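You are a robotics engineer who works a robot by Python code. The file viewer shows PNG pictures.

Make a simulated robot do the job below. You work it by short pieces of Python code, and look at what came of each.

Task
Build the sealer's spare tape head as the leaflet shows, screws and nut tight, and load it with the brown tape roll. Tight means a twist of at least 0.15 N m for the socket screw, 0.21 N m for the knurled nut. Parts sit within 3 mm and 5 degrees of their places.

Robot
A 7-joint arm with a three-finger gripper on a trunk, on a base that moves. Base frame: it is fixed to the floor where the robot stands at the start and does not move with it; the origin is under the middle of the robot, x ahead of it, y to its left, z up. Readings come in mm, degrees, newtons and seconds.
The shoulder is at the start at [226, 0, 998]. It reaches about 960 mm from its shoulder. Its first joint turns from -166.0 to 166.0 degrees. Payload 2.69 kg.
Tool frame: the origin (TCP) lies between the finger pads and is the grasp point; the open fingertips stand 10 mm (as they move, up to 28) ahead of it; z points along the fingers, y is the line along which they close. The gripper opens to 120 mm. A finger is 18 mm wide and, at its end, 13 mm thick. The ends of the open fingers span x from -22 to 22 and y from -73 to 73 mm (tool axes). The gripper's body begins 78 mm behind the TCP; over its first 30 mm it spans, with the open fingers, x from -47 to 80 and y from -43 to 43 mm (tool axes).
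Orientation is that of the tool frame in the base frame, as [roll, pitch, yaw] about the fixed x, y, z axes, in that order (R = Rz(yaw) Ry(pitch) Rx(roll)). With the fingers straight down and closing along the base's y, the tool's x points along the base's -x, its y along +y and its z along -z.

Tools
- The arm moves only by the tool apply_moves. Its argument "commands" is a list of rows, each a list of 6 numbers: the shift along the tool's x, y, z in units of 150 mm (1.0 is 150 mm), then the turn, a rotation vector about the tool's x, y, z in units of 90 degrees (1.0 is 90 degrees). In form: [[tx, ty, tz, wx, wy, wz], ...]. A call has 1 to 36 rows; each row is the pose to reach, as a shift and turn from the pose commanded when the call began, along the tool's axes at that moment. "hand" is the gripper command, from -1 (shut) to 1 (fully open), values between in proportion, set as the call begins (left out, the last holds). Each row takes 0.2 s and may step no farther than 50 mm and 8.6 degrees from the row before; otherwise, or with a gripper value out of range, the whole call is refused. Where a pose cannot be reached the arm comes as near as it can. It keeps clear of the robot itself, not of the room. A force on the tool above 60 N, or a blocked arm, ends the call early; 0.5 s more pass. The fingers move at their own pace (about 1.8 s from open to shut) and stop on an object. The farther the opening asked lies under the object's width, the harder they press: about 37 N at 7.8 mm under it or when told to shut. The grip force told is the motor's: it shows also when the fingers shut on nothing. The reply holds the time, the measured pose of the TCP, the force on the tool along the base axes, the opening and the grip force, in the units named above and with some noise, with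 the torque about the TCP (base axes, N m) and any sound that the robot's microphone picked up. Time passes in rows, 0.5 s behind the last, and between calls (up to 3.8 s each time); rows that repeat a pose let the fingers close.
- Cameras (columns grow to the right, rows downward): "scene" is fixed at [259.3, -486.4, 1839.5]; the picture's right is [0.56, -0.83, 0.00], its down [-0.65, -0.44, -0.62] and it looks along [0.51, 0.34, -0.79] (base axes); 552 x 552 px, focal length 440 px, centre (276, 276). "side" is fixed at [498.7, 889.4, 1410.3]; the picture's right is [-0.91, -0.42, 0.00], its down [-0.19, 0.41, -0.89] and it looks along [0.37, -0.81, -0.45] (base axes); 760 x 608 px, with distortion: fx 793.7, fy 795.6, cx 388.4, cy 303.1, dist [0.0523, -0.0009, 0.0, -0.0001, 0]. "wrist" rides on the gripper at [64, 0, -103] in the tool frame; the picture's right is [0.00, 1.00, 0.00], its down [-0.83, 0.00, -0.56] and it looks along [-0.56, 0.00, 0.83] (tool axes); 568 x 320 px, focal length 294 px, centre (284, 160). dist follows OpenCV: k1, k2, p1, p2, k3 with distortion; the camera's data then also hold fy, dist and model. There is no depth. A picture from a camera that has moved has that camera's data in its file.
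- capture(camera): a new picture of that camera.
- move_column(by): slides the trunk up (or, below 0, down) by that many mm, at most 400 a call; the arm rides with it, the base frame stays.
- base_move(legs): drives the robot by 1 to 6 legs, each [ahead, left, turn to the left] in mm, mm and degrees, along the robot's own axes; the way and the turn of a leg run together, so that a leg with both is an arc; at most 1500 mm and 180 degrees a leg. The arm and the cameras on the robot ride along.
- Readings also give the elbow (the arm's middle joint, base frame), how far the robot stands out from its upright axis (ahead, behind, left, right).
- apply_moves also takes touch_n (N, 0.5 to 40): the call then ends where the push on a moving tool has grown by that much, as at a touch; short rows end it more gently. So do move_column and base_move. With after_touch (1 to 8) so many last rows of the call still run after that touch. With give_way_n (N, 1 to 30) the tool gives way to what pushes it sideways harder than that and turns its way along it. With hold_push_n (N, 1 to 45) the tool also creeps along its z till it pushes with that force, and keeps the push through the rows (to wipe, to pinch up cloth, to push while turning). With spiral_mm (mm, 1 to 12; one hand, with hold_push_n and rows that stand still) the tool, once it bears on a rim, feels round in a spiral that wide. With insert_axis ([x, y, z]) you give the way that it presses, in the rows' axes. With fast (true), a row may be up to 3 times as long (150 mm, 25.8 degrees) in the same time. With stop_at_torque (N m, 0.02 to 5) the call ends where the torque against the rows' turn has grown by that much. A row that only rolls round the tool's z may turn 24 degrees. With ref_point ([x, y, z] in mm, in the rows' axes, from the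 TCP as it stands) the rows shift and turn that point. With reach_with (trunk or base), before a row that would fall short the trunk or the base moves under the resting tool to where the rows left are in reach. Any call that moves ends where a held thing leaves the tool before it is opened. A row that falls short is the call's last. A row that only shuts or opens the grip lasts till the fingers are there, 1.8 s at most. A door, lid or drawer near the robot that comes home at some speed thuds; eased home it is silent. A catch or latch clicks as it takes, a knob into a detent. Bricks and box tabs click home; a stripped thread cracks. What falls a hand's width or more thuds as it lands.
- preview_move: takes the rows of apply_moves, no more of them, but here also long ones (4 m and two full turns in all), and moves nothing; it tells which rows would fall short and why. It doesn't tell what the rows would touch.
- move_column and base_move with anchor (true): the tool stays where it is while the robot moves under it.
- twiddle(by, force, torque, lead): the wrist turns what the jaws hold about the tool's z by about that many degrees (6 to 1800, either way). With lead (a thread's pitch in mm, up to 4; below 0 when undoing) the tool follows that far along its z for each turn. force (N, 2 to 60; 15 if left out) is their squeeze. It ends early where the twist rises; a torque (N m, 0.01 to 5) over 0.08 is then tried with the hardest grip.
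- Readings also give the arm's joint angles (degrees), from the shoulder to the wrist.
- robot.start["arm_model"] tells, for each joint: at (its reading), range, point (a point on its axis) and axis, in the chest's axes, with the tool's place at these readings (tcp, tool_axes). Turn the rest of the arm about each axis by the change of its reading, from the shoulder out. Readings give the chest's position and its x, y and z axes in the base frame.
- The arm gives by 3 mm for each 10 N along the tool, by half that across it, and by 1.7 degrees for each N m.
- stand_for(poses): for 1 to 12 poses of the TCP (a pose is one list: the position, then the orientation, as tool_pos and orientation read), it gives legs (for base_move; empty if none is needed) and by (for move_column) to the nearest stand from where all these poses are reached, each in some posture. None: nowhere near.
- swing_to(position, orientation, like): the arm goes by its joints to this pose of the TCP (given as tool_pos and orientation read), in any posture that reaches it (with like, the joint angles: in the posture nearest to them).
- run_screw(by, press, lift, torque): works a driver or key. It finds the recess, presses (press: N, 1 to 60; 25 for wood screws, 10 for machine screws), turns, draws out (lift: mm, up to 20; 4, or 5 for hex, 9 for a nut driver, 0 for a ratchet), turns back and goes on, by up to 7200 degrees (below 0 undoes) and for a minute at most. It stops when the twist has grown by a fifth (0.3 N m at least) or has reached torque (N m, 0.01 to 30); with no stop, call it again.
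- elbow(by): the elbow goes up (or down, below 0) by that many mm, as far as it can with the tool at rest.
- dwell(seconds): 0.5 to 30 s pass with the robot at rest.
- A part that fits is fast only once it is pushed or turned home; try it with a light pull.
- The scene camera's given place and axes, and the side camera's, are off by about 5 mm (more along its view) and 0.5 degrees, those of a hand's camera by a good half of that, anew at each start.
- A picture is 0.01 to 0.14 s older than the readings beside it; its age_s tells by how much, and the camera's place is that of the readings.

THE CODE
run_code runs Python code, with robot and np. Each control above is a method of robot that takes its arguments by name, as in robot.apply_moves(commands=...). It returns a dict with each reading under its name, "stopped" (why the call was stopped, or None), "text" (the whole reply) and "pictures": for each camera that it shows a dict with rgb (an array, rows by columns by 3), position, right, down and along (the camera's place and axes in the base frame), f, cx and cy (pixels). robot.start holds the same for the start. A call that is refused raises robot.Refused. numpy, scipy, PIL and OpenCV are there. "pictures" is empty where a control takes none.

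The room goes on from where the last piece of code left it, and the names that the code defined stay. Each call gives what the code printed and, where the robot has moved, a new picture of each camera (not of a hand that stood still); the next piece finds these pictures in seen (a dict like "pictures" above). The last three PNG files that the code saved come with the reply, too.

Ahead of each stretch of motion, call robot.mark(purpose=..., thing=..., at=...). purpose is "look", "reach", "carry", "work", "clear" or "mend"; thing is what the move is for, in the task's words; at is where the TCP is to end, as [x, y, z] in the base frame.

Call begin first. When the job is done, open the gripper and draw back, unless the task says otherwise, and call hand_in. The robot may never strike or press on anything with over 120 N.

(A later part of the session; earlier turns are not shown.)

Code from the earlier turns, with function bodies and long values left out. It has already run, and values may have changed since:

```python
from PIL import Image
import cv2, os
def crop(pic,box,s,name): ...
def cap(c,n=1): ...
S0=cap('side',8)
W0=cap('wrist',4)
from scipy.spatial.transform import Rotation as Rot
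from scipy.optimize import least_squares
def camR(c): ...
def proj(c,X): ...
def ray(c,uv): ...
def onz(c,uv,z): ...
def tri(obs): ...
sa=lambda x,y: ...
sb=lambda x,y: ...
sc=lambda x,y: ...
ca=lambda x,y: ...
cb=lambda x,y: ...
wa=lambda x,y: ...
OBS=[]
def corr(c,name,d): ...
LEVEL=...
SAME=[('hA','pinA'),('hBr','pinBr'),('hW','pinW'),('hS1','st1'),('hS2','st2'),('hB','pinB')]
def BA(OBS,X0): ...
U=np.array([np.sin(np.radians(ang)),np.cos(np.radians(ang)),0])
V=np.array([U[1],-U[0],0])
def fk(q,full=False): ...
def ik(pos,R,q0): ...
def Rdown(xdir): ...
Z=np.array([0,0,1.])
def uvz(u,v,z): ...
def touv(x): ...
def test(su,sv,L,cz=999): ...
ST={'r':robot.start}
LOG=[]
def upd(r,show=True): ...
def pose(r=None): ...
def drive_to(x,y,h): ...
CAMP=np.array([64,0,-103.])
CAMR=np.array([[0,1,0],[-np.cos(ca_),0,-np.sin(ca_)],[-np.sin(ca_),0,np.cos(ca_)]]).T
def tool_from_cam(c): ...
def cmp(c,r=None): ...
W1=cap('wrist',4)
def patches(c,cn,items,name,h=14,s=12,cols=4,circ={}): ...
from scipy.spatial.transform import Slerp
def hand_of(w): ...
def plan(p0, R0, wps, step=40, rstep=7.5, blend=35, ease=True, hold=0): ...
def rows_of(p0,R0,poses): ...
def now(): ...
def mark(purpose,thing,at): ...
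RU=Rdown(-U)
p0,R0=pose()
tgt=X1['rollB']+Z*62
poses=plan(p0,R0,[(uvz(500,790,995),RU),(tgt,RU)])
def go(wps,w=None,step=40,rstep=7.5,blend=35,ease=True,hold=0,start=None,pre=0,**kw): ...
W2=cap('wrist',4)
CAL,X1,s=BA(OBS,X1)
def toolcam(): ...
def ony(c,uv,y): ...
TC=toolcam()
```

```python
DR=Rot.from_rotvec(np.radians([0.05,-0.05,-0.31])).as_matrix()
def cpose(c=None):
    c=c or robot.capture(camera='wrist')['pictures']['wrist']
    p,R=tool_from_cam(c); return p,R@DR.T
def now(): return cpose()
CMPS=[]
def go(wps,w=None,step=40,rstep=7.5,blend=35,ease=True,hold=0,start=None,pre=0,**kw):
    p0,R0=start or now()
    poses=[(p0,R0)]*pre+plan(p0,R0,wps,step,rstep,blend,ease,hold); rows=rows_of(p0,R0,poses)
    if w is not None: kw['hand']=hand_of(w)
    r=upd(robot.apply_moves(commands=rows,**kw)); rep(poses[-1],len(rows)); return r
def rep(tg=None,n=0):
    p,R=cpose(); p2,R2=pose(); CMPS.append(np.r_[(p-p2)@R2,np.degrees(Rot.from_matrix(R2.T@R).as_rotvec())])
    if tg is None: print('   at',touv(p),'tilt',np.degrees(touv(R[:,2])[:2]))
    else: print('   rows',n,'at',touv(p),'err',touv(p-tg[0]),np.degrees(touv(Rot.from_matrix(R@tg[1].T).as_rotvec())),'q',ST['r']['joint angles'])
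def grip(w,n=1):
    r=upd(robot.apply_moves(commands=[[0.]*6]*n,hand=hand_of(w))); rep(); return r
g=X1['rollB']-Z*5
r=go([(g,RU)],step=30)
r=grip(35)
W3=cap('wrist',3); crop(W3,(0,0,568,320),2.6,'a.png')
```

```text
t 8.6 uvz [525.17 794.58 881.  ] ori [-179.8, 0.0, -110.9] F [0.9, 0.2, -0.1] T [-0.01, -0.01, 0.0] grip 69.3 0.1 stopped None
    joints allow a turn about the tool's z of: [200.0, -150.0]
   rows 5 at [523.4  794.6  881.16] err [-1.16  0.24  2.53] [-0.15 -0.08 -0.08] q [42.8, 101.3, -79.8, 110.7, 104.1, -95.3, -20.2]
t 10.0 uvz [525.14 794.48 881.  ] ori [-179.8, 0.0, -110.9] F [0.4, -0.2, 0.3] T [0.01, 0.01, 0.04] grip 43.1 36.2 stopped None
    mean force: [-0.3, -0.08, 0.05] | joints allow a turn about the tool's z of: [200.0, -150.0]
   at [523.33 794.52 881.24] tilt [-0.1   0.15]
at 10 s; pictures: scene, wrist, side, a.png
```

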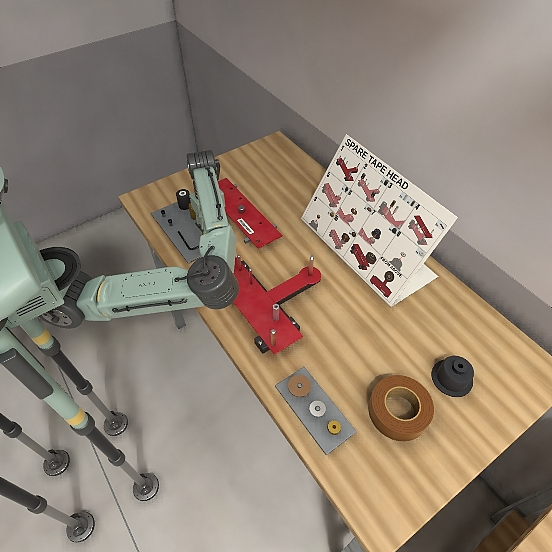

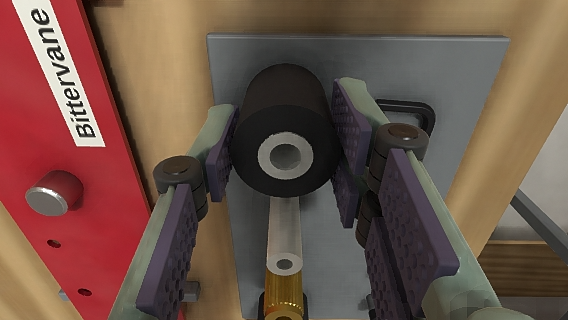

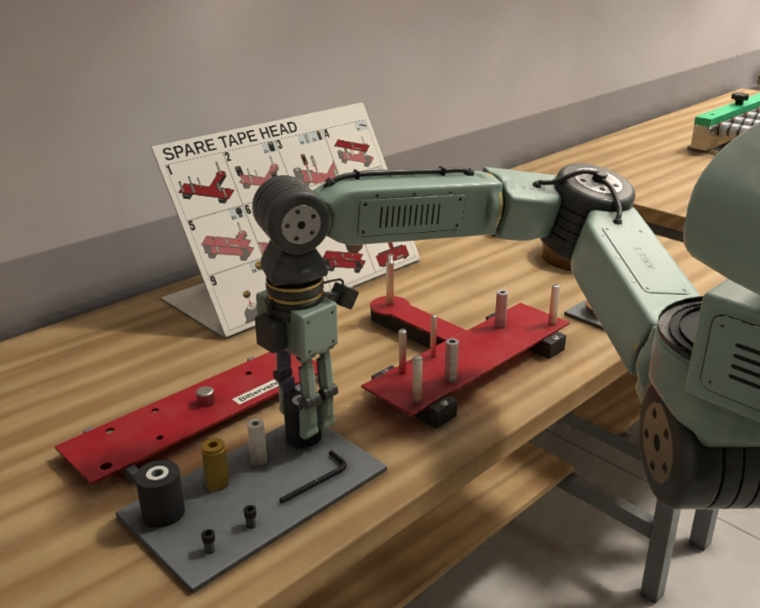

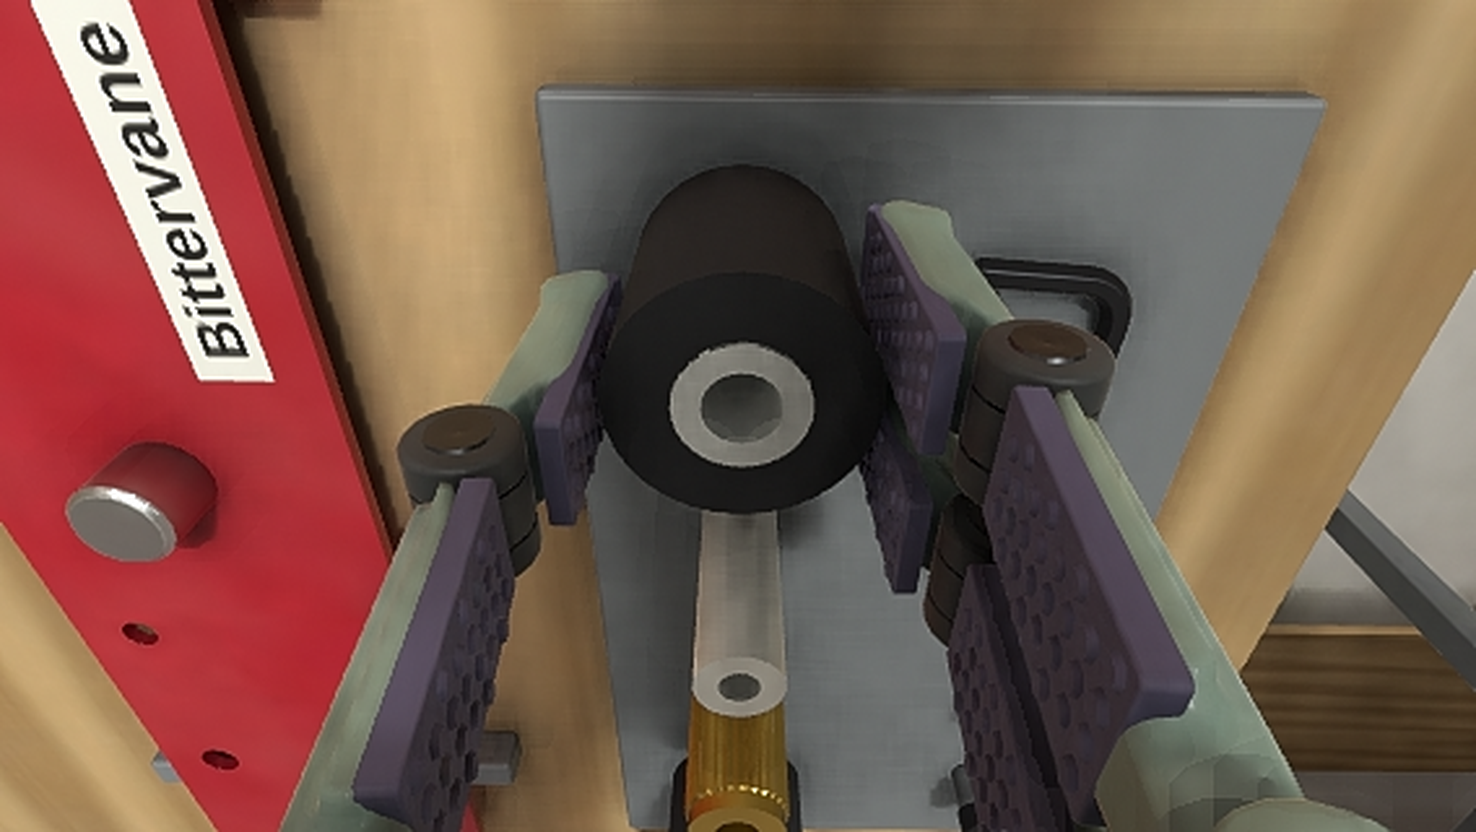

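```python
from scipy.ndimage import map_coordinates, gaussian_filter
def fitcirc(c,X,rad,search=3.0,arc=None,sign=0,n=48,fixr=False,its=3,ax=None,chan=None):
    # fits a level circle (at X's height) to edges; c is a corrected camera. gives centre, radius, rms px
    img=c['rgb'].astype(float); img=np.stack([gaussian_filter(img[...,i],0.6) for i in range(3)],-1)
    X=np.array(X,float); t=np.linspace(0,2*np.pi,n,endpoint=False) if arc is None else np.radians(np.linspace(arc[0],arc[1],n))
    e1,e2=ax if ax is not None else (U,V)
    D=np.outer(np.cos(t),e1)+np.outer(np.sin(t),e2); T=-np.outer(np.sin(t),e1)+np.outer(np.cos(t),e2)
    for it in range(its):
        P=proj(c,X+rad*D); tg=proj(c,X+rad*D+0.05*T)-P; N=np.c_[tg[:,1],-tg[:,0]]; N/=np.linalg.norm(N,axis=1)[:,None]
        N*=np.sign(((proj(c,X+(rad+.1)*D)-P)*N).sum(1))[:,None]
        ss=np.arange(-search,search+.01,0.1) if it==0 else np.arange(-min(search,1.5),min(search,1.5)+.01,0.1)
        Q=P[:,None,:]+ss[None,:,None]*N[:,None,:]
        prof=np.stack([map_coordinates(img[...,i],[Q[...,1]-.5,Q[...,0]-.5],order=3,mode='nearest') for i in range(3)],-1)
        g=np.gradient(prof,axis=1); g=np.linalg.norm(g,axis=2) if sign==0 else sign*g.mean(2)
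        j=g.argmax(1); wgt=np.clip(g.max(1)/np.median(g.max(1)),0,1)*((j>0)&(j<len(ss)-1)); E=P+ss[j][:,None]*N
        def f(p): return wgt*((proj(c,X+p[0]*e1+p[1]*e2+(rad+(0 if fixr else p[2]))*D)-E)*N).sum(1)
        s=least_squares(f,np.zeros(3),loss='cauchy',f_scale=0.3); X=X+s.x[0]*e1+s.x[1]*e2; rad+=0 if fixr else s.x[2]
    return X,rad,float(np.sqrt(np.median(s.fun**2)))
def wc(c): return corr(c,'wrist',CAL['wrist'])
for nm,W in (('W2',W2),('W3',W3)):
    for k,rad,sg in [('white',4.1,1),('hW',4.3,1),('hS1',4.5,1),('rollB',6.2,1),('rollB',11,-1),('hS2',4.5,1),('hA',6,1),('brass',5,1),('rollA',11,-1)]:
        uv=proj(wc(W),X1[k])
        if not(10<uv[0]<558 and 10<uv[1]<310): continue
        X,rr,e=fitcirc(wc(W),X1[k],rad,search=4,sign=sg); print(nm,k,touv(X),touv(X-X1[k]),round(rr,2),round(e,2),proj(wc(W),X))
print(touv(onz(wc(W3),wa(1328,103),828)),touv(onz(wc(W2),wa(1164,40),828)))
print(touv(onz(wc(W3),wa(538,97),828)),touv(onz(wc(W2),wa(589,35),828)))
```

```text
W2 white [591.82 794.43 883.68] [ 0.06 -0.04  0.  ] 4.23 0.09 [283.34 183.51]
W2 hW [629.72 959.94 839.34] [0.21 0.29 0.  ] 4.47 0.08 [ 99.53 184.62]
W2 hS1 [654.63 904.55 839.3 ] [ 0.01 -0.31  0.  ] 3.93 0.2 [167.02 205.54]
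W2 rollB [524.6  794.28 883.63] [ 0.04 -0.09  0.  ] 6.29 0.08 [284.4   92.27]
W2 rollB [524.55 794.29 883.63] [-0.02 -0.07  0.  ] 11.13 0.1 [284.37  92.18]
W2 hS2 [494.21 949.61 839.3 ] [-0.01 -0.05  0.  ] 4.51 0.09 [43.75 19.97]
W2 hA [725.22 899.98 839.38] [0.38 0.09 0.  ] 6.44 0.05 [185.17 254.09]
W2 brass [648.01 794.55 883.69] [-0.11  0.08  0.  ] 5.27 0.09 [282.74 237.81]
W2 rollA [715.19 794.61 883.7 ] [-0.08  0.13  0.  ] 11.24 0.11 [282.27 286.58]
W3 white [592.1  794.28 883.68] [ 0.34 -0.19  0.  ] 4.33 0.09 [284.61 264.51]
W3 hW [629.84 961.16 839.34] [0.33 1.51 0.  ] 4.51 0.09 [ 54.04 243.86]
W3 hS1 [654.09 905.8  839.3 ] [-0.53  0.94  0.  ] 5.44 0.1 [139.37 265.44]
W3 rollB [524.15 794.58 883.63] [-0.41  0.22  0.  ] 6.39 0.08 [285.52 157.46]
W3 rollB [524.13 794.58 883.63] [-0.43  0.21  0.  ] 11.21 0.1 [285.54 157.42]
[489.7  683.11 828.  ] [490.93 684.52 828.  ]
[489.98 833.69 828.  ] [490.96 833.41 828.  ]
at 10 s; pictures: none, as the robot has not moved
```

```python
X1['tray3']=uvz(490.5,833.5,828); LEVEL[-1].append('tray3')
OBS.append(('tray3','wrist',W2,wa(589,35),0.8))
for k,uv,sg in [('white',(284.61,264.51),.3),('hW',(54.04,243.86),.3),('hBr',wa(219,760),.5),('knob',wa(119,523),.8),('tray2',wa(1328,103),1),('tray3',wa(538,97),1)]:
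    OBS.append((k,'wrist',W3,uv,sg))
CAL,X1,s=BA(OBS,X1); print(CAL,s.cost)
for k in ['rollB','pinB','pinA','tray2','ch4']: print(k,touv(X1[k]))
def totool(X,c): p,R=cpose(c); return (np.array(X)-p)@R
X,rr,e=fitcirc(wc(W3),X1['rollB'],11.1,sign=-1); H=totool(X,W3); print('held top',H,rr)
p,R=now()
mark('carry','black roller',X1['pinB']+Z*(-8))
pb=X1['pinB']
r=go([(p+Z*108,RU),(pb+U*32+Z*75,RU)],blend=30)
W4=cap('wrist',4); S4=cap('side',4)
patches(W4,'wrist',{k:X1[k] for k in ['pinB','st2','st1','pinA','pinBr','pinW','spin','ch3']},'a.png',h=20,s=8,circ={'pinB':[3.5,5],'st2':[4],'st1':[4]})
crop(W4,(0,0,568,320),2.6,'b.png')
```

```text
{'side': array([-4.06, -1.94,  6.58,  0.12,  0.13,  0.21]), 'scene': array([-1.04, -5.46,  1.58, -0.03, -0.37, -0.13]), 'wrist': array([-1.27, -0.64,  1.5 , -0.04,  0.29, -0.15])} 64.06956940921974
rollB [524.63 794.26 884.19]
pinB [103.87 728.9  915.15]
pinA [394.21 729.03 915.21]
tray2 [490.67 684.6  828.43]
ch4 [ 79.43 714.18 850.84]
held top [-0.92 -0.05 -2.96] 11.16119136691239
t 13.6 uvz [136.43 730.69 988.  ] ori [179.8, 0.1, -110.7] F [1.0, -0.5, -0.4] T [0.0, 0.0, 0.01] grip 43.1 35.9 stopped None
    joints allow a turn about the tool's z of: [30.0, -100.0]
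   rows 15 at [136.38 728.11 990.13] err [ 0.51 -0.79 -0.02] [0.17 0.07 0.1 ] q [89.8, 107.4, -70.6, 99.6, 111.3, -105.3, -74.4]
at 14 s; pictures: scene, wrist, side, a.png, b.png
```

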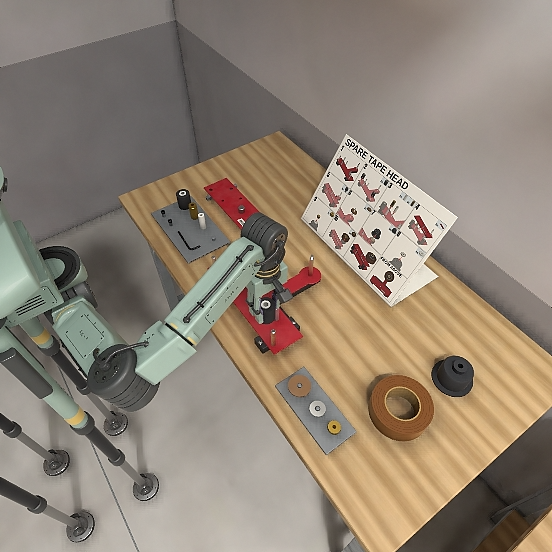

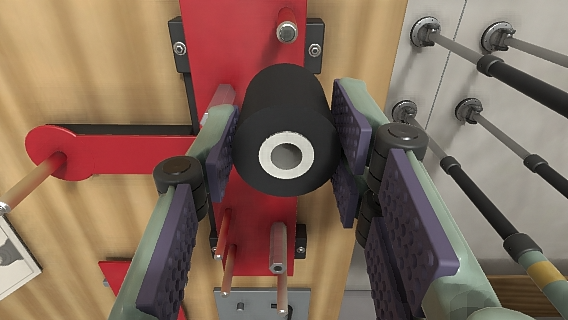

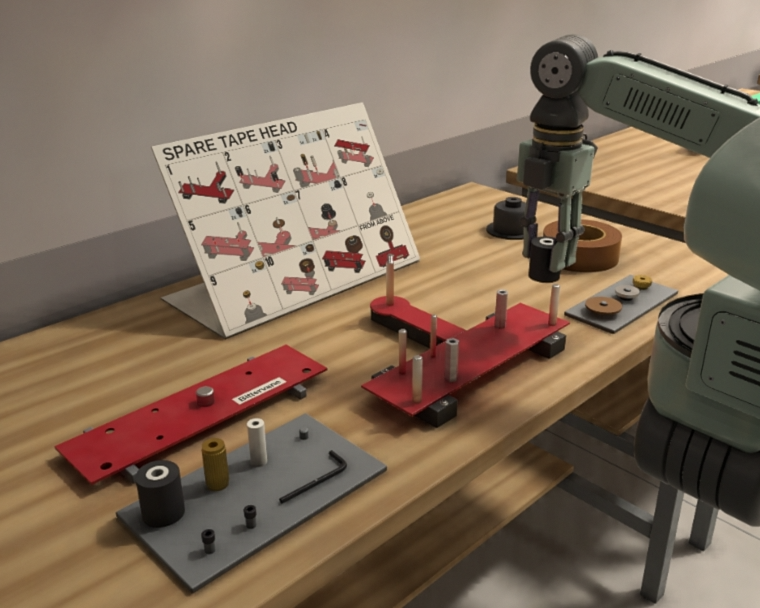

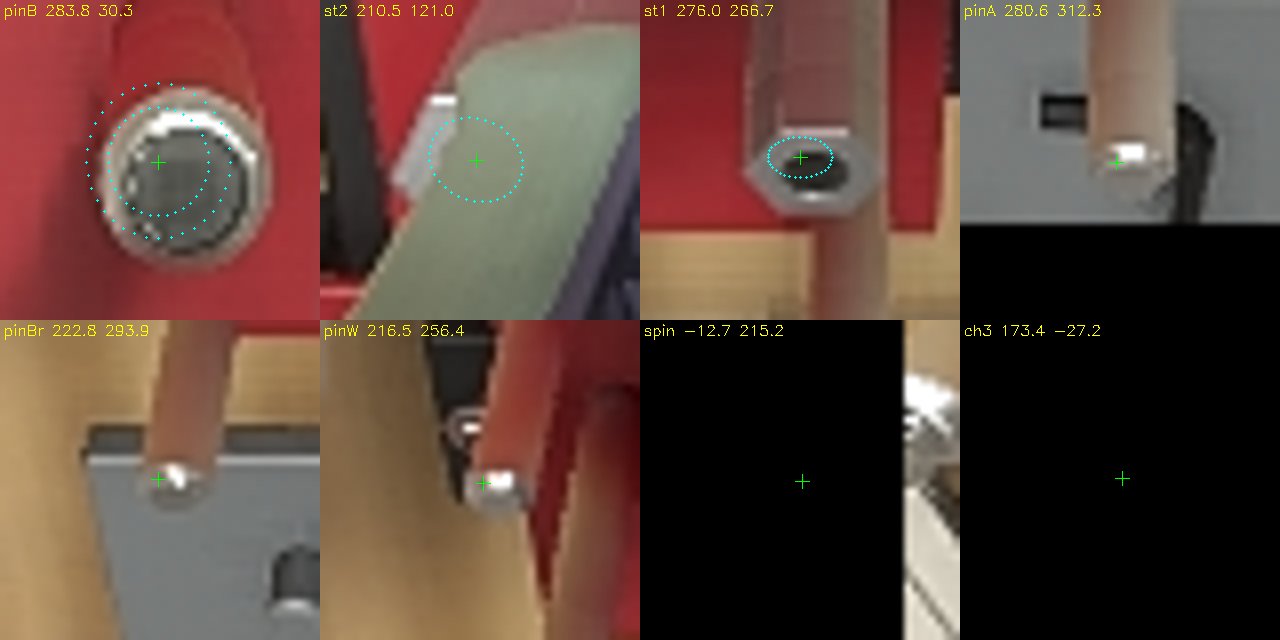

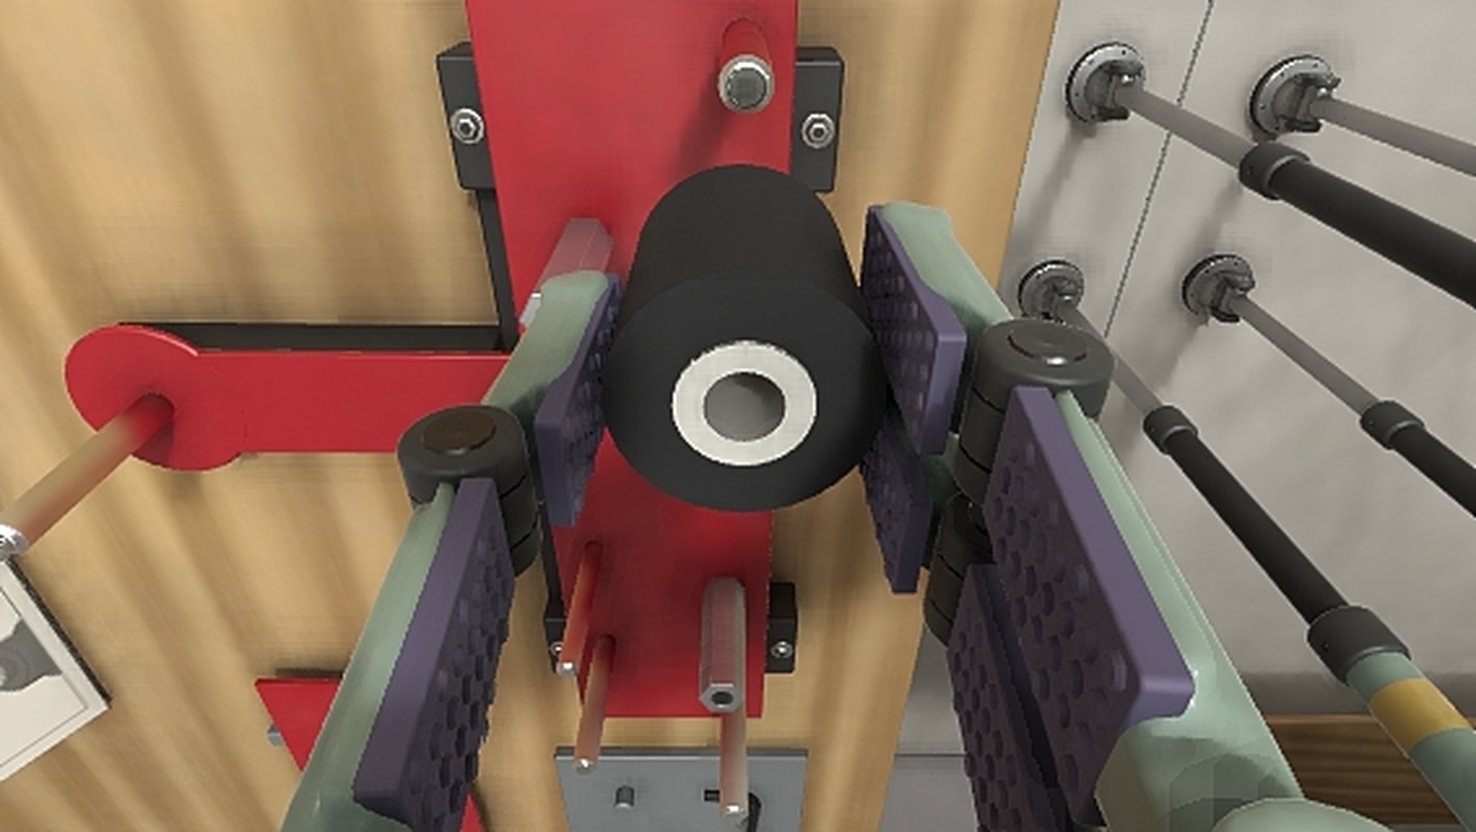

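```python
X1['b1']=tri([(wc(W1),(148,84)),(wc(W4),wa(818,131)),(wc(W0),wa(815,512))])[0]
X1['b2']=tri([(wc(W1),(171,180)),(wc(W4),wa(466,126))])[0]
X1['b3']=tri([(wc(W1),(419,87)),(wc(W4),wa(782,650))])[0]
X1['b4']=X1['b3']+X1['b2']-X1['b1']
for k in ['b1','b2','b3','b4']: print(k,touv(X1[k]))
def multipatch(L,name,h=12,s=12,cols=4):
    tiles=[]
    for c,cn,k,circ in L:
        cc=view(c,cn); X=X1[k] if isinstance(k,str) else k; uv=proj(cc,X); x0=int(round(uv[0]))-h; y0=int(round(uv[1]))-h
        im=np.array(Image.fromarray(c['rgb']).crop((x0,y0,x0+2*h,y0+2*h)).resize((2*h*s,2*h*s),Image.BICUBIC))
        q=(uv-[x0,y0])*s; cv2.drawMarker(im,(int(q[0]),int(q[1])),(0,255,0),cv2.MARKER_CROSS,14,1)
        for rr in circ:
            t=np.linspace(0,2*np.pi,36,endpoint=False); pp=(proj(cc,X+rr*np.c_[np.cos(t),np.sin(t),0*t])-[x0,y0])*s
            for p_ in pp: cv2.circle(im,(int(p_[0]),int(p_[1])),1,(0,255,255),-1)
        cv2.putText(im,'%s %.1f %.1f'%(k if isinstance(k,str) else '',uv[0],uv[1]),(3,15),0,0.5,(255,255,0),1)
        print(len(tiles),k if isinstance(k,str) else '',uv,'cross at',np.round(q+[2*h*s*(len(tiles)%cols),2*h*s*(len(tiles)//cols)])); tiles.append(im)
    while len(tiles)%cols: tiles.append(np.zeros_like(tiles[0]))
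    Image.fromarray(np.vstack([np.hstack(tiles[i:i+cols]) for i in range(0,len(tiles),cols)])).save(name)
def view(c,cn='wrist'): return corr(c,cn,CAL[cn])
multipatch([(W0,'wrist','b1',[]),(W1,'wrist','b1',[]),(W1,'wrist','b2',[]),(W1,'wrist','b3',[]),(W1,'wrist','b4',[]),(W4,'wrist','b1',[]),(W4,'wrist','b2',[]),(W4,'wrist','b3',[]),(S0,'side','b1',[]),(S0,'side','b3',[]),(W0,'wrist','pinB',[]),(W0,'wrist','st1',[]),(W0,'wrist','st2',[]),(W4,'wrist','ch1',[]),(W4,'wrist','pl3',[]),(W4,'wrist','tray3',[])],'a.png')
```

```text
b1 [129.05 704.67 849.98]
b2 [129.11 809.82 852.24]
b3 [367.33 704.6  851.93]
b4 [367.39 809.75 854.19]
0 b1 [314.45 197.29] cross at [149. 147.]
1 b1 [147.6   83.39] cross at [427. 149.]
2 b2 [171.03 180.05] cross at [720. 145.]
3 b3 [418.98  86.95] cross at [1008.  143.]
4 b4 [393.6  182.79] cross at [139. 430.]
5 b1 [313.77  49.16] cross at [429. 434.]
6 b2 [179.3   48.41] cross at [724. 437.]
7 b3 [300.74 250.03] cross at [1005.  432.]
8 b1 [555.79 336.48] cross at [141. 726.]
9 b3 [445.89 400.21] cross at [431. 723.]
10 pinB [286.22 252.46] cross at [723. 726.]
11 st1 [462.57 295.32] cross at [1003.  724.]
12 st2 [319.78 287.06] cross at [ 141. 1009.]
13 ch1 [292.21 274.92] cross at [ 435. 1007.]
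14 pl3 [ 96.88 262.62] cross at [ 719. 1003.]
15 tray3 [212.36 290.29] cross at [1012. 1012.]
at 14 s; pictures: a.png
```

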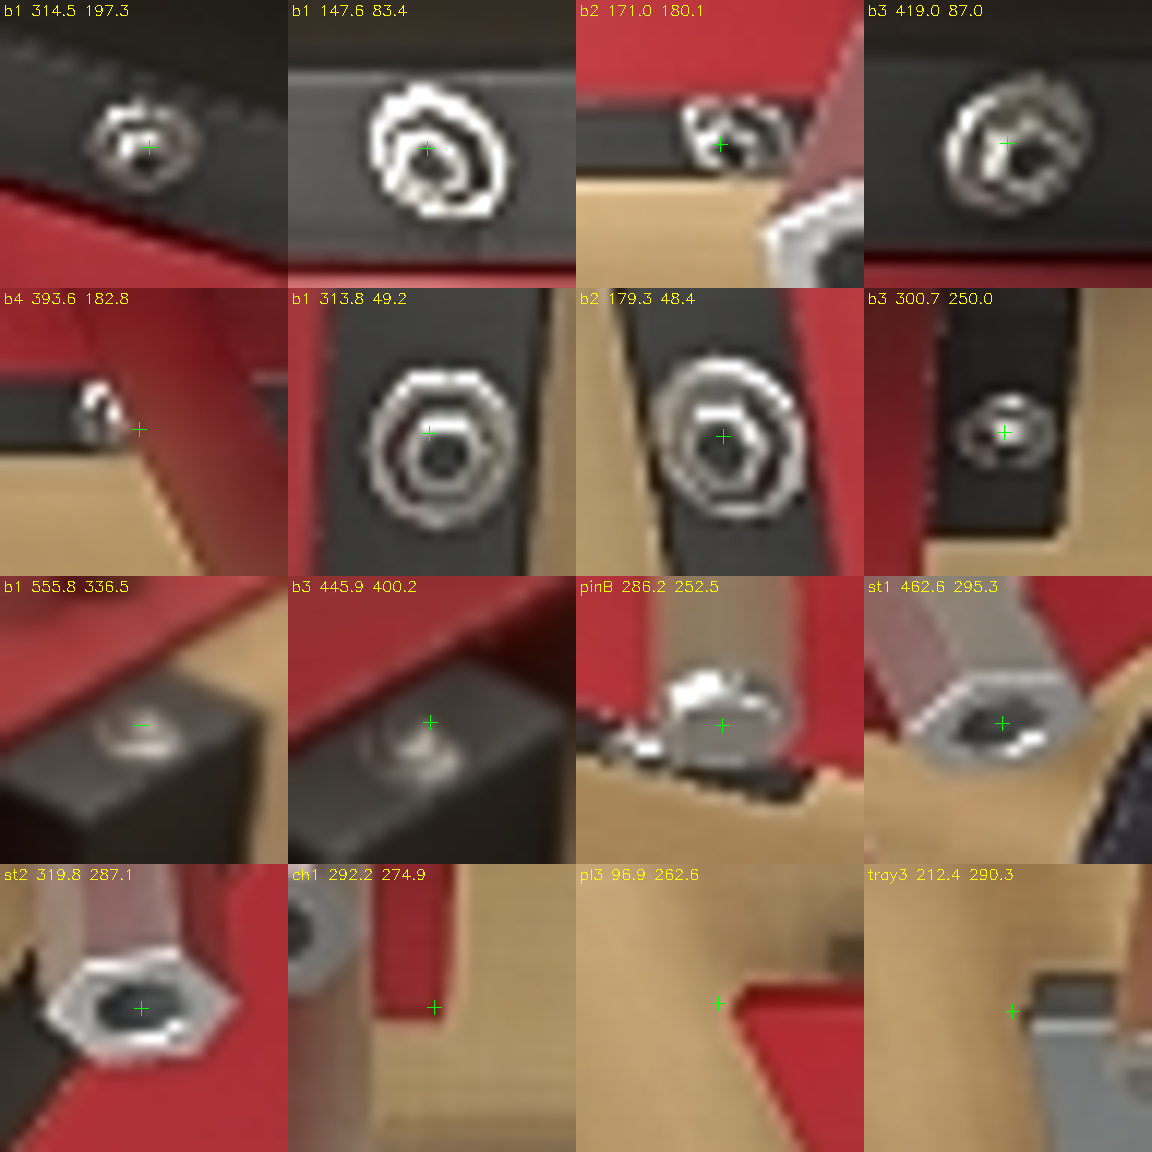

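```python
from scipy.sparse import lil_matrix
for k,c,uv,sg in [('b1',W0,(313.95,197.2),.3),('b1',W1,(148.5,83.65),.3),('b3',W1,(419.65,86.95),.3),('b2',W1,(172.3,179.2),.7),('b1',W4,(314.95,50.4),.3),('b2',W4,(179.7,48.5),.3),('b3',W4,(300.8,250.1),.3),('ch1',W4,(293.05,275.9),.4),('pl3',W4,(98.4,263.0),.4),('tray3',W4,(214.0,291.5),.5),
  ('pinB',W4,(287.3,34.05),.3),('st1',W4,(277.9,268.6),.3),('pinA',W4,(282.3,313.3),.5),('pinBr',W4,(225.3,294.9),.5),('pinW',W4,(218.25,257.5),.5)]:
    OBS.append((k,'wrist',c,uv,sg))
LEVEL.append(['b1','b2','b3'])
VW={}
def regview(c,r,name):
    p1,R1=cpose(c); p2,R2=pose(r); R=Rot.from_matrix([R1,R2]).mean().as_matrix()
    VW[id(c)]={'name':name,'c':c,'p0':(p1+p2)/2,'R0':R,'d':np.zeros(6),'pc':p1,'pr':p2}
for c,r,nm in [(W0,robot.start,'W0'),(W1,LOG[0],'W1'),(W2,LOG[1],'W2'),(W3,LOG[3],'W3'),(W4,LOG[4],'W4')]: regview(c,r,nm)
def tpose(c,d=None):
    v=VW[id(c)]; d=v['d'] if d is None else d
    return v['p0']+d[:3],Rot.from_rotvec(np.radians(d[3:])).as_matrix()@v['R0']
def mount(m):
    return CAMP+CAMR@m[:3], DR@CAMR@Rot.from_rotvec(np.radians(m[3:6])).as_matrix()
def mkcam(c,p,R,m):
    mp,mR=mount(m); c2=dict(c); c2['position']=p+R@mp; c2['right'],c2['down'],c2['along']=(R@mR).T; return c2
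def view(c,cn='wrist'):
    if cn!='wrist': return corr(c,cn,CAL[cn])
    return mkcam(c,*tpose(c),CAL['wrist'])
def toolcam(c=None,m=None): return mkcam(c or W0,np.zeros(3),np.eye(3),CAL['wrist'] if m is None else m)
FING=[(120.1,[(358,319),(384,412),(1145,248),(1114,356),(1099,396),(1073,476)]),(69.3,[(540,281),(552,370),(952,212),(936,305),(929,351),(916,430)])]
FP=np.array([8.7,4.3,22,0,8,23.])
REL=[]; TOOLOBS=[]
def BA():
    global CAL,FP
    names=sorted({o[0] for o in OBS}); ix={n:i for i,n in enumerate(names)}
    vids=[i for i in VW if any(id(o[2])==i for o in OBS)]; vi={i:j for j,i in enumerate(vids)}; nv=len(vids)
    groups={}
    for k,cn,c,uv,s in OBS: groups.setdefault(id(c),[cn,c,[],[],[]]); g=groups[id(c)]; g[2].append(ix[k]); g[3].append(uv); g[4].append(s)
    def unpack(p): return {'side':p[:6],'scene':p[6:12],'wrist':p[12:18]},p[18:24],p[24:24+6*nv].reshape(-1,6),p[24+6*nv:].reshape(-1,3)
    def res(p):
        cal,fp,D,X=unpack(p); r=[]
        for i,(cn,c,ii,uv,s) in groups.items():
            cc=corr(c,cn,cal[cn]) if cn!='wrist' else mkcam(c,*tpose(c,D[vi[i]]),cal['wrist'])
            r.append(((np.atleast_2d(proj(cc,X[ii]))-np.array(uv))/np.array(s)[:,None]).ravel())
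        for cn in ('side','scene'): r.append(cal[cn]/np.array([3.5,3.5,6,.35,.35,.35]))
        r.append(cal['wrist']/np.array([2,2,3,.25,.25,.25])); r.append((D/np.array([.7,.7,.7,.08,.08,.08])).ravel())
        tc=toolcam(m=cal['wrist'])
        for j,(w,L) in enumerate(FING):
            h=w/2+fp[3]; z=fp[4+j]; Pp=[[fp[0],-h,z],[-fp[0],-h,z],[fp[2],h,z],[fp[1],h,z],[-fp[1],h,z],[-fp[2],h,z]]
            r.append(((proj(tc,Pp)-np.array(L)/2.6)/0.7).ravel())
        r.append((fp[:5]-[9,4,22,0,9])/[1,1,1,1,2])
        for g in LEVEL:
            z=np.array([X[ix[n],2] for n in g if n in ix]); r.append((z-z.mean())/0.15)
        A=X[[ix[a] for a,b in SAME],:2]; B=X[[ix[b] for a,b in SAME],:2]; iu=np.triu_indices(6,1)
        r.append((np.linalg.norm(A[:,None]-A[None],axis=2)-np.linalg.norm(B[:,None]-B[None],axis=2))[iu]/0.3)
        return np.concatenate(r)
    p0=np.concatenate([CAL['side'],CAL['scene'],CAL['wrist'],FP]+[VW[i]['d'] for i in vids]+[X1[n] for n in names])
    s=least_squares(res,p0,loss='soft_l1',f_scale=2,x_scale='jac',max_nfev=30)
    CAL,FP,D,X=unpack(s.x)
    for n in names: X1[n]=X[ix[n]]
    for i in vids: VW[i]['d']=D[vi[i]]
    print('cost',round(s.cost,1),'n',len(s.fun),CAL,'fingers',FP)
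    for i in vids[-6:]:
        v=VW[i]; p,R=tpose(v['c']); print(v['name'],touv(p),'cam-true',touv(v['pc']-p),'read-true',touv(v['pr']-p),'rot',v['d'][3:])
BA()
for k in ['pinB','pinA','pinBr','pinW','st1','st2','ch4','tray2','rollA','white','brass','knob','spin']: print(k,touv(X1[k]))
```

```text
cost 61.2 n 389 {'side': array([-4.  , -1.12, 10.11,  0.12,  0.16,  0.17]), 'scene': array([-1.6 , -6.6 ,  4.75, -0.1 , -0.38, -0.12]), 'wrist': array([-1.04, -1.37,  1.91, -0.08,  0.26, -0.18])} fingers [ 8.87  4.27 21.83  0.43  8.09 23.4 ]
W0 [  41.51  572.15 1000.54] cam-true [-0.55  0.22 -0.24] read-true [ 0.27  0.66 -1.44] rot [-0.02 -0.01  0.01]
W1 [ 248.45  679.41 1000.2 ] cam-true [ 0.09 -0.06  0.42] read-true [-0.02 -0.26 -0.  ] rot [ 0.05 -0.04 -0.03]
W2 [525.86 793.44 945.4 ] cam-true [0.68 0.33 0.24] read-true [-0.8  0.  -1. ] rot [ 0.01 -0.02  0.03]
W3 [524.17 794.36 879.95] cam-true [-0.84  0.16  1.29] read-true [0.96 0.12 1.05] rot [-0.02  0.02  0.02]
W4 [136.07 729.74 989.01] cam-true [ 0.31 -1.63  1.12] read-true [ 0.36  0.95 -1.01] rot [-0.   -0.02  0.  ]
pinB [104.99 728.26 914.8 ]
pinA [394.06 728.54 914.78]
pinBr [358.97 788.36 914.8 ]
pinW [299.15 788.12 914.72]
st1 [324.23 733.41 907.6 ]
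st2 [164.52 778.12 907.54]
ch4 [ 80.21 713.74 850.68]
tray2 [490.1  684.42 828.26]
rollA [713.66 793.57 883.68]
white [590.68 793.65 883.68]
brass [646.79 793.61 883.68]
knob [573.15 928.03 856.97]
spin [228.39 942.62 934.25]
at 14 s; pictures: none, as the robot has not moved
```

```python
def held_circle(c,z,rad,sign=0,x0=(0,0),**kw):
    X,rr,e=fitcirc(toolcam(c),np.array([x0[0],x0[1],z]),rad,sign=sign,ax=(np.array([1.,0,0]),np.array([0,1.,0])),**kw); print('held circle',X,round(rr,2),round(e,2)); return X
H=held_circle(W4,-3.7,11.15,-1,search=4); held_circle(W4,-3.7,6.3,1,H[:2]); 
def go(wps,w=None,step=40,rstep=7.5,blend=35,ease=True,hold=0,start=None,pre=0,**kw):
    p0,R0=start or now()
    poses=[(p0,R0)]*pre+plan(p0,R0,wps,step,rstep,blend,ease,hold); rows=rows_of(p0,R0,poses)
    if w is not None: kw['hand']=hand_of(w)
    r=upd(robot.apply_moves(commands=rows,**kw))
    ST['cmd']=poses[-1] if not r['stopped'] and not ('hold_push_n' in kw or 'give_way_n' in kw) else None
    rep(poses[-1],len(rows)); return r
def meas():
    p1,R1=cpose(); p2,R2=pose(); return (p1+p2)/2,Rot.from_matrix([R1,R2]).mean().as_matrix()
def now(): return ST.get('cmd') or meas()
def rep(tg=None,n=0):
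    p,R=meas()
    if tg is None: print('   at',touv(p),'tilt',np.degrees(touv(R[:,2])[:2]))
    else: print('   rows',n,'at',touv(p),'err',touv(p-tg[0]),np.degrees(touv(Rot.from_matrix(R@tg[1].T).as_rotvec())),'q',ST['r']['joint angles'])
ST['cmd']=tpose(W4)
t=X1['pinB']-RU@np.r_[H[:2],0]; t[2]=972
r=go([(t+Z*8+U*4,RU),(t,RU)],step=25,blend=6)
S5=cap('side',4)
crop(S5,(510,220,600,330),10,'a.png')
print(proj(view(S5,'side'),X1['pinB']),proj(view(S5,'side'),X1['pinB']+Z*(972+3.7-914.8)))
```

```text
held circle [ 0.54  0.72 -3.7 ] 10.98 0.1
held circle [ 0.49  0.71 -3.7 ] 6.27 0.09
t 14.9 uvz [105.64 728.48 970.1 ] ori [-179.8, -0.1, -110.6] F [0.8, 0.1, -0.7] T [0.0, 0.0, -0.01] grip 43.1 36.5 stopped None
    joints allow a turn about the tool's z of: [60.0, -90.0]
   rows 4 at [106.22 728.35 970.39] err [ 0.69 -0.63 -1.61] [-0.14 -0.08  0.16] q [91.1, 105.6, -72.5, 97.8, 108.3, -104.4, -78.6]
[555.97 285.35] [560.06 246.13]
at 15 s; pictures: scene, wrist, side, a.png
```

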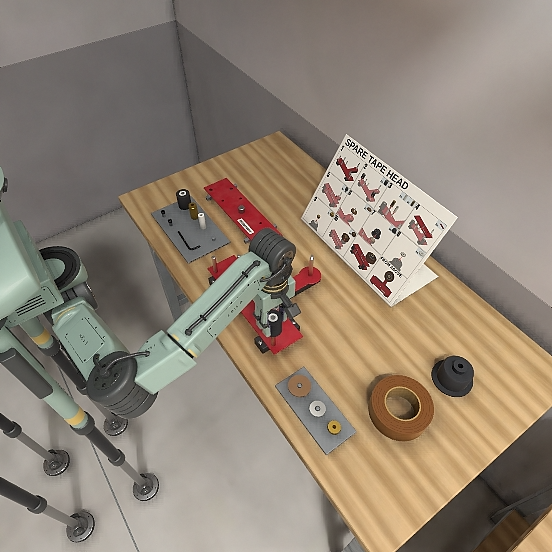

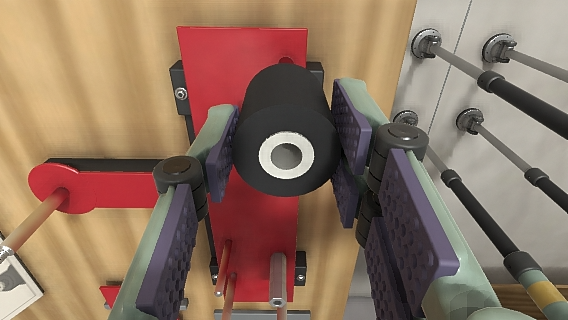

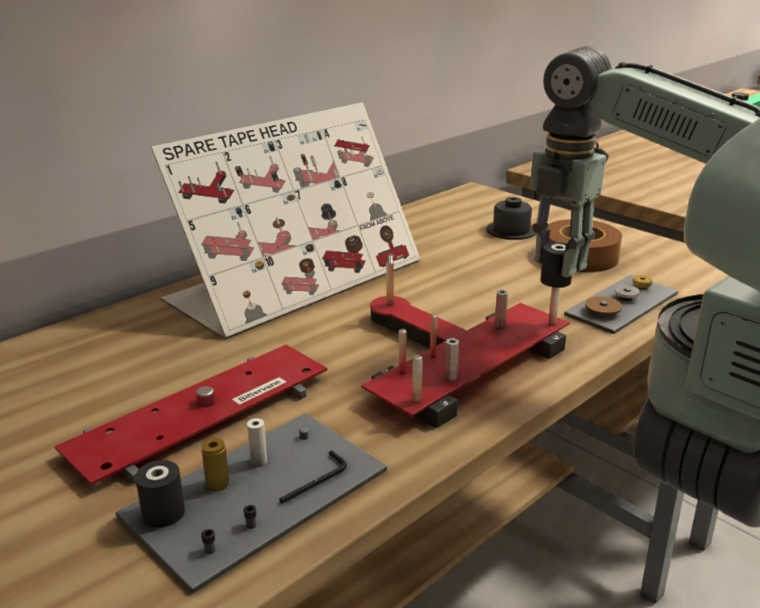

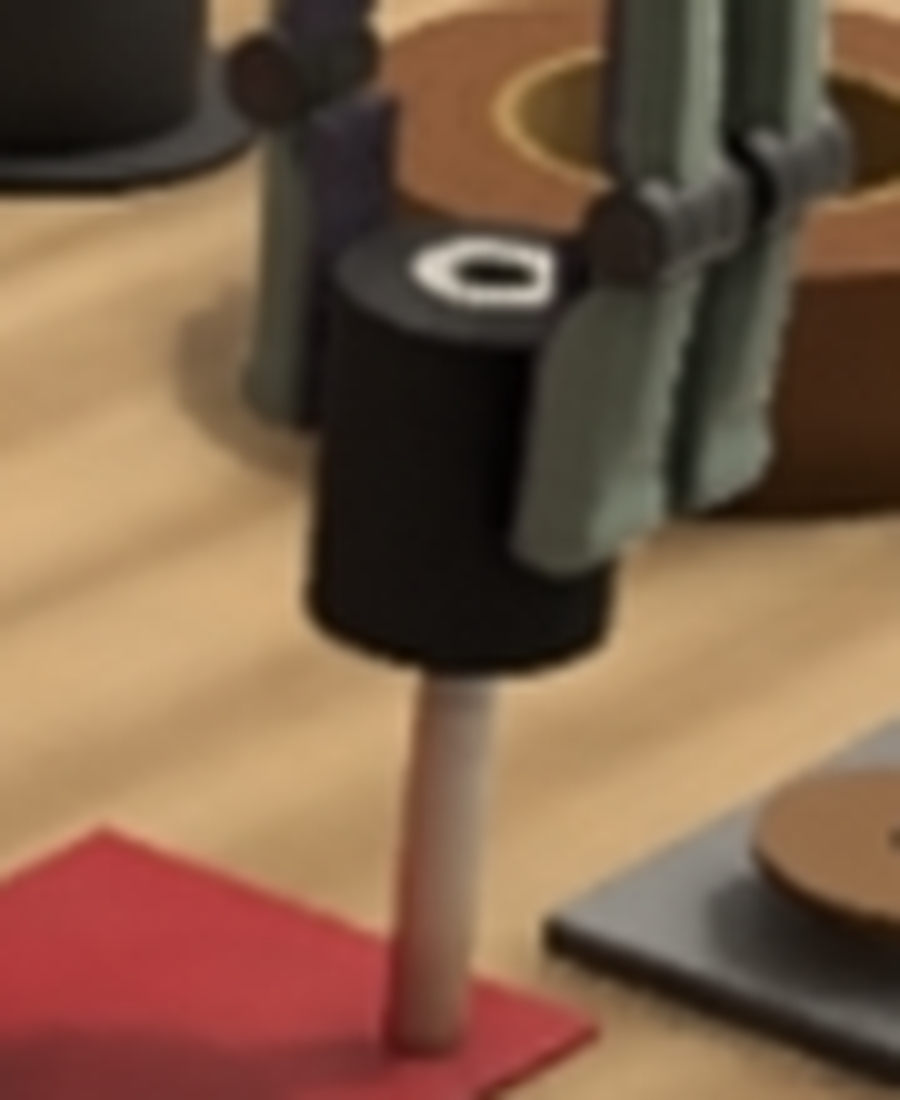

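```python
t2=t.copy(); t2[2]=899
r=go([(t2,RU)],step=5,ease=False,touch_n=8)
```

```text
t 16.1 uvz [104.56 729.85 963.7 ] ori [-180.0, -0.2, -110.7] F [-1.7, -0.2, -0.4] T [-0.04, 0.06, 0.0] grip 43.1 35.9 stopped stopped in row 4: the force on the tool changed by as much as was asked; the commanded pose now lies on the row's line, as far along as the tool got
    joints allow a turn about the tool's z of: [60.0, -90.0] | stopped in row 4: the force on the tool changed by as much as was asked; the commanded pose now lies on the row's line, as far along as the tool got
   rows 15 at [104.69 729.16 964.08] err [-0.84  0.18 65.08] [ 0.   -0.19  0.1 ] q [91.2, 105.5, -73.2, 98.2, 108.1, -103.8, -78.6]
at 16 s; pictures: scene, wrist, side
```

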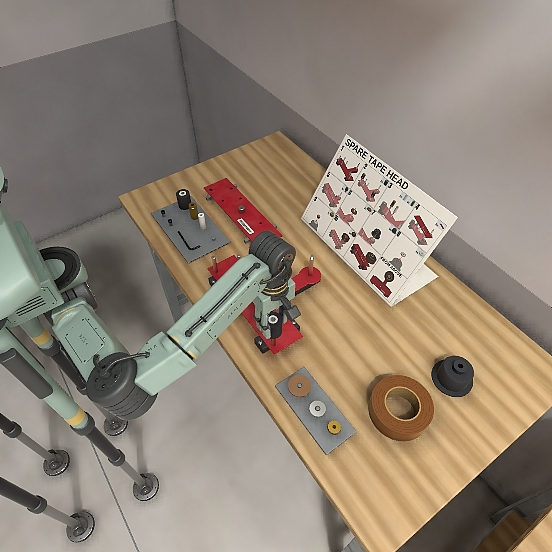

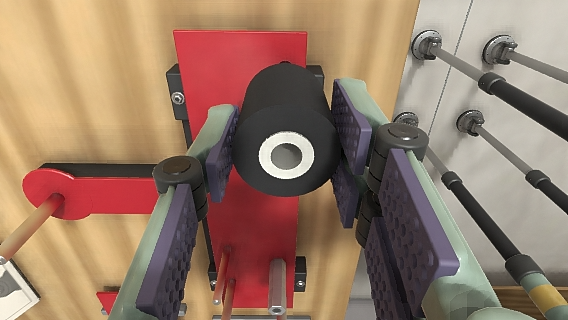

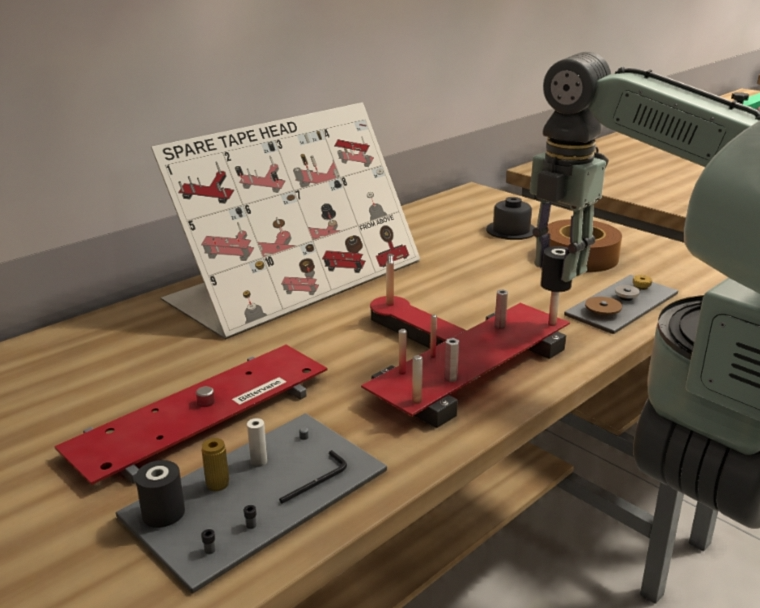

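```python
def snap(name,n=3):
    c=cap('wrist',n); regview(c,ST['r'],name); return c
W6=snap('W6')
held_circle(W6,-3.7,11.0,-1,H[:2])
multipatch([(W6,'wrist',k,[]) for k in ['b2','ch3','ch4','st1','b3','pinW','pl3','ch1']],'a.png')
print(fitcirc(view(W4),X1['pinB']-Z*2,5.7,search=2))
print(touv(fitcirc(view(W4),X1['b1'],6.5,search=2,sign=-1)[0]),fitcirc(view(W4),X1['b2'],6.5,search=2,sign=-1)[1])
```

```text
held circle [ 0.56  0.73 -3.7 ] 11.0 0.11
0 b2 [177.82  99.07] cross at [142. 145.]
1 ch3 [173.71  31.73] cross at [428. 141.]
2 ch4 [307.27  33.68] cross at [723. 140.]
3 st1 [277.1  311.48] cross at [1009.  150.]
4 b3 [300.67 284.4 ] cross at [140. 437.]
5 pinW [216.86 303.8 ] cross at [430. 430.]
6 pl3 [ 96.41 294.92] cross at [725. 431.]
7 ch1 [293.1  308.33] cross at [1009.  436.]
(array([ 718.94, -160.56,  912.8 ]), np.float64(5.133680695341177), 0.21738726087034121)
[129.51 705.09 848.41] 5.042664884637352
at 16 s; pictures: a.png
```

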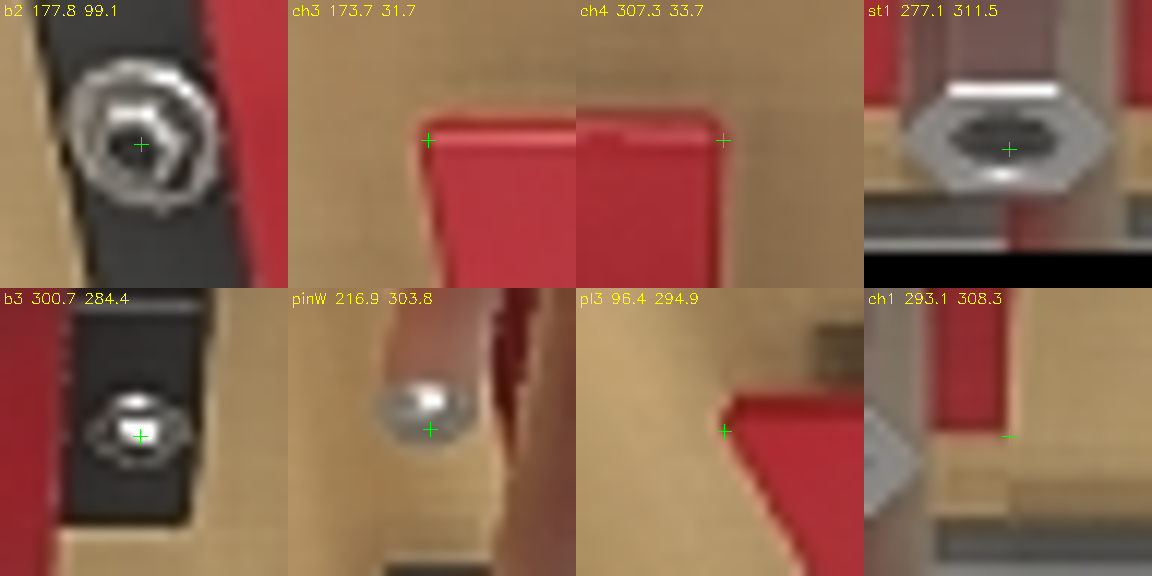

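```python
def seat(f=10,sp=3,n=3,**kw):
    r=upd(robot.apply_moves(commands=[[0.]*6]*n,hold_push_n=f,spiral_mm=sp,**kw)); ST['cmd']=None; rep(); return r
r=seat(10,3)
```

```text
t 32.6 uvz [104.1  729.49 902.  ] ori [179.8, 0.4, -110.3] F [-0.6, 2.6, -0.5] T [-0.01, -0.03, 0.03] grip 43.1 36.3 stopped stopped in row 3: it sank and bears again, or is held from two sides; the commanded pose is now the measured one
    mean force: [-2.38, -2.02, 3.12] | joints allow a turn about the tool's z of: [150.0, -90.0] | the tool went since the first touch: [0.0, -0.9, 0.0] | stopped in row 3: it sank and bears again, or is held from two sides; the commanded pose is now the measured one
   at [104.42 729.57 902.08] tilt [ 0.42 -0.28]
at 33 s; pictures: scene, wrist, side
```

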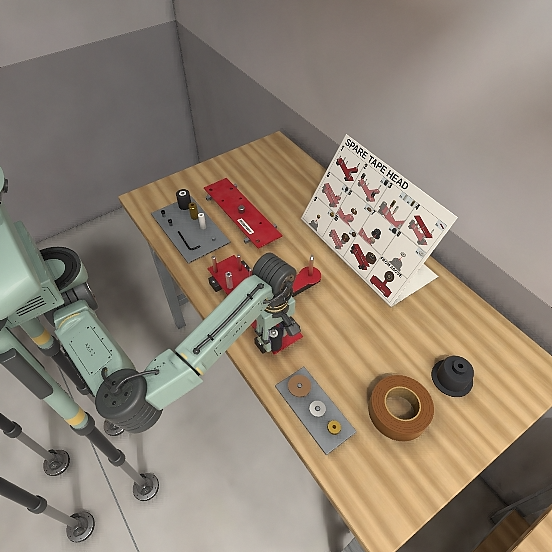

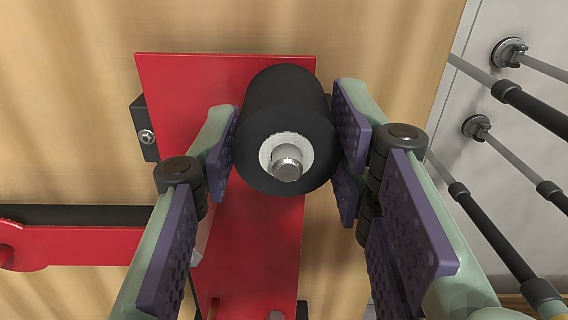

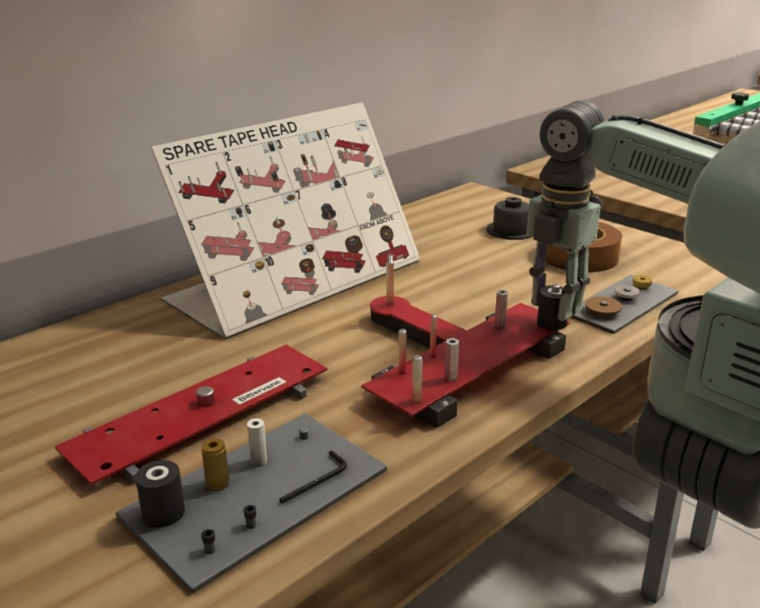

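```python
W7=snap('W7')
multipatch([(W7,'wrist',k,c_) for k,c_ in [('b2',[]),('ch3',[]),('ch4',[]),('pinB',[3.5,5])]],'a.png',h=20,s=9)
p,R=now()
up=p+Z*58+U*8
mark('clear','black roller',up)
r=go([(p+Z*40,RU),(up,RU)],w=64,pre=2,blend=10)
gA=X1['rollA']-Z*4
mark('reach','second black roller',gA)
r=go([(gA+Z*78,RU),(gA,RU)],blend=35,step=45)
W8=snap('W8')
X,rr,e=fitcirc(view(W8),X1['rollA'],11.0,sign=-1,search=5); print(touv(X),rr,e); held_circle(W8,-4,11,-1,search=5)
```

```text
0 b2 [146.49 137.29] cross at [184. 183.]
1 ch3 [135.05  54.07] cross at [540. 181.]
2 ch4 [316.19  57.64] cross at [902. 177.]
3 pinB [288.38 172.83] cross at [1263.  179.]
t 34.7 uvz [109.9  729.85 958.9 ] ori [-179.8, 0.2, -110.7] F [-0.6, 0.0, -0.7] T [-0.01, -0.04, 0.04] grip 64.7 0.0 stopped None
    joints allow a turn about the tool's z of: [50.0, -90.0]
   rows 6 at [110.9  729.55 959.04] err [-1.52 -0.01 -1.03] [-0.15  0.2   0.04] q [91.7, 106.5, -74.7, 99.4, 109.4, -101.5, -78.0]
t 38.6 uvz [712.53 795.81 877.4 ] ori [-179.8, -0.1, -110.7] F [0.2, 0.0, 0.3] T [-0.04, -0.03, -0.01] grip 64.7 0.0 stopped None
    joints allow a turn about the tool's z of: [190.0, -160.0]
   rows 17 at [713.03 795.03 878.27] err [-0.63  1.45 -1.42] [-0.15 -0.1  -0.03] q [14.0, 107.6, -89.2, 93.5, 107.5, -89.8, -10.3]
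[713.01 793.3  883.68] 10.978934511818363 0.10210633887851243
held circle [-0.93  1.76 -4.  ] 11.15 0.11
at 39 s; pictures: scene, wrist, side, a.png
```

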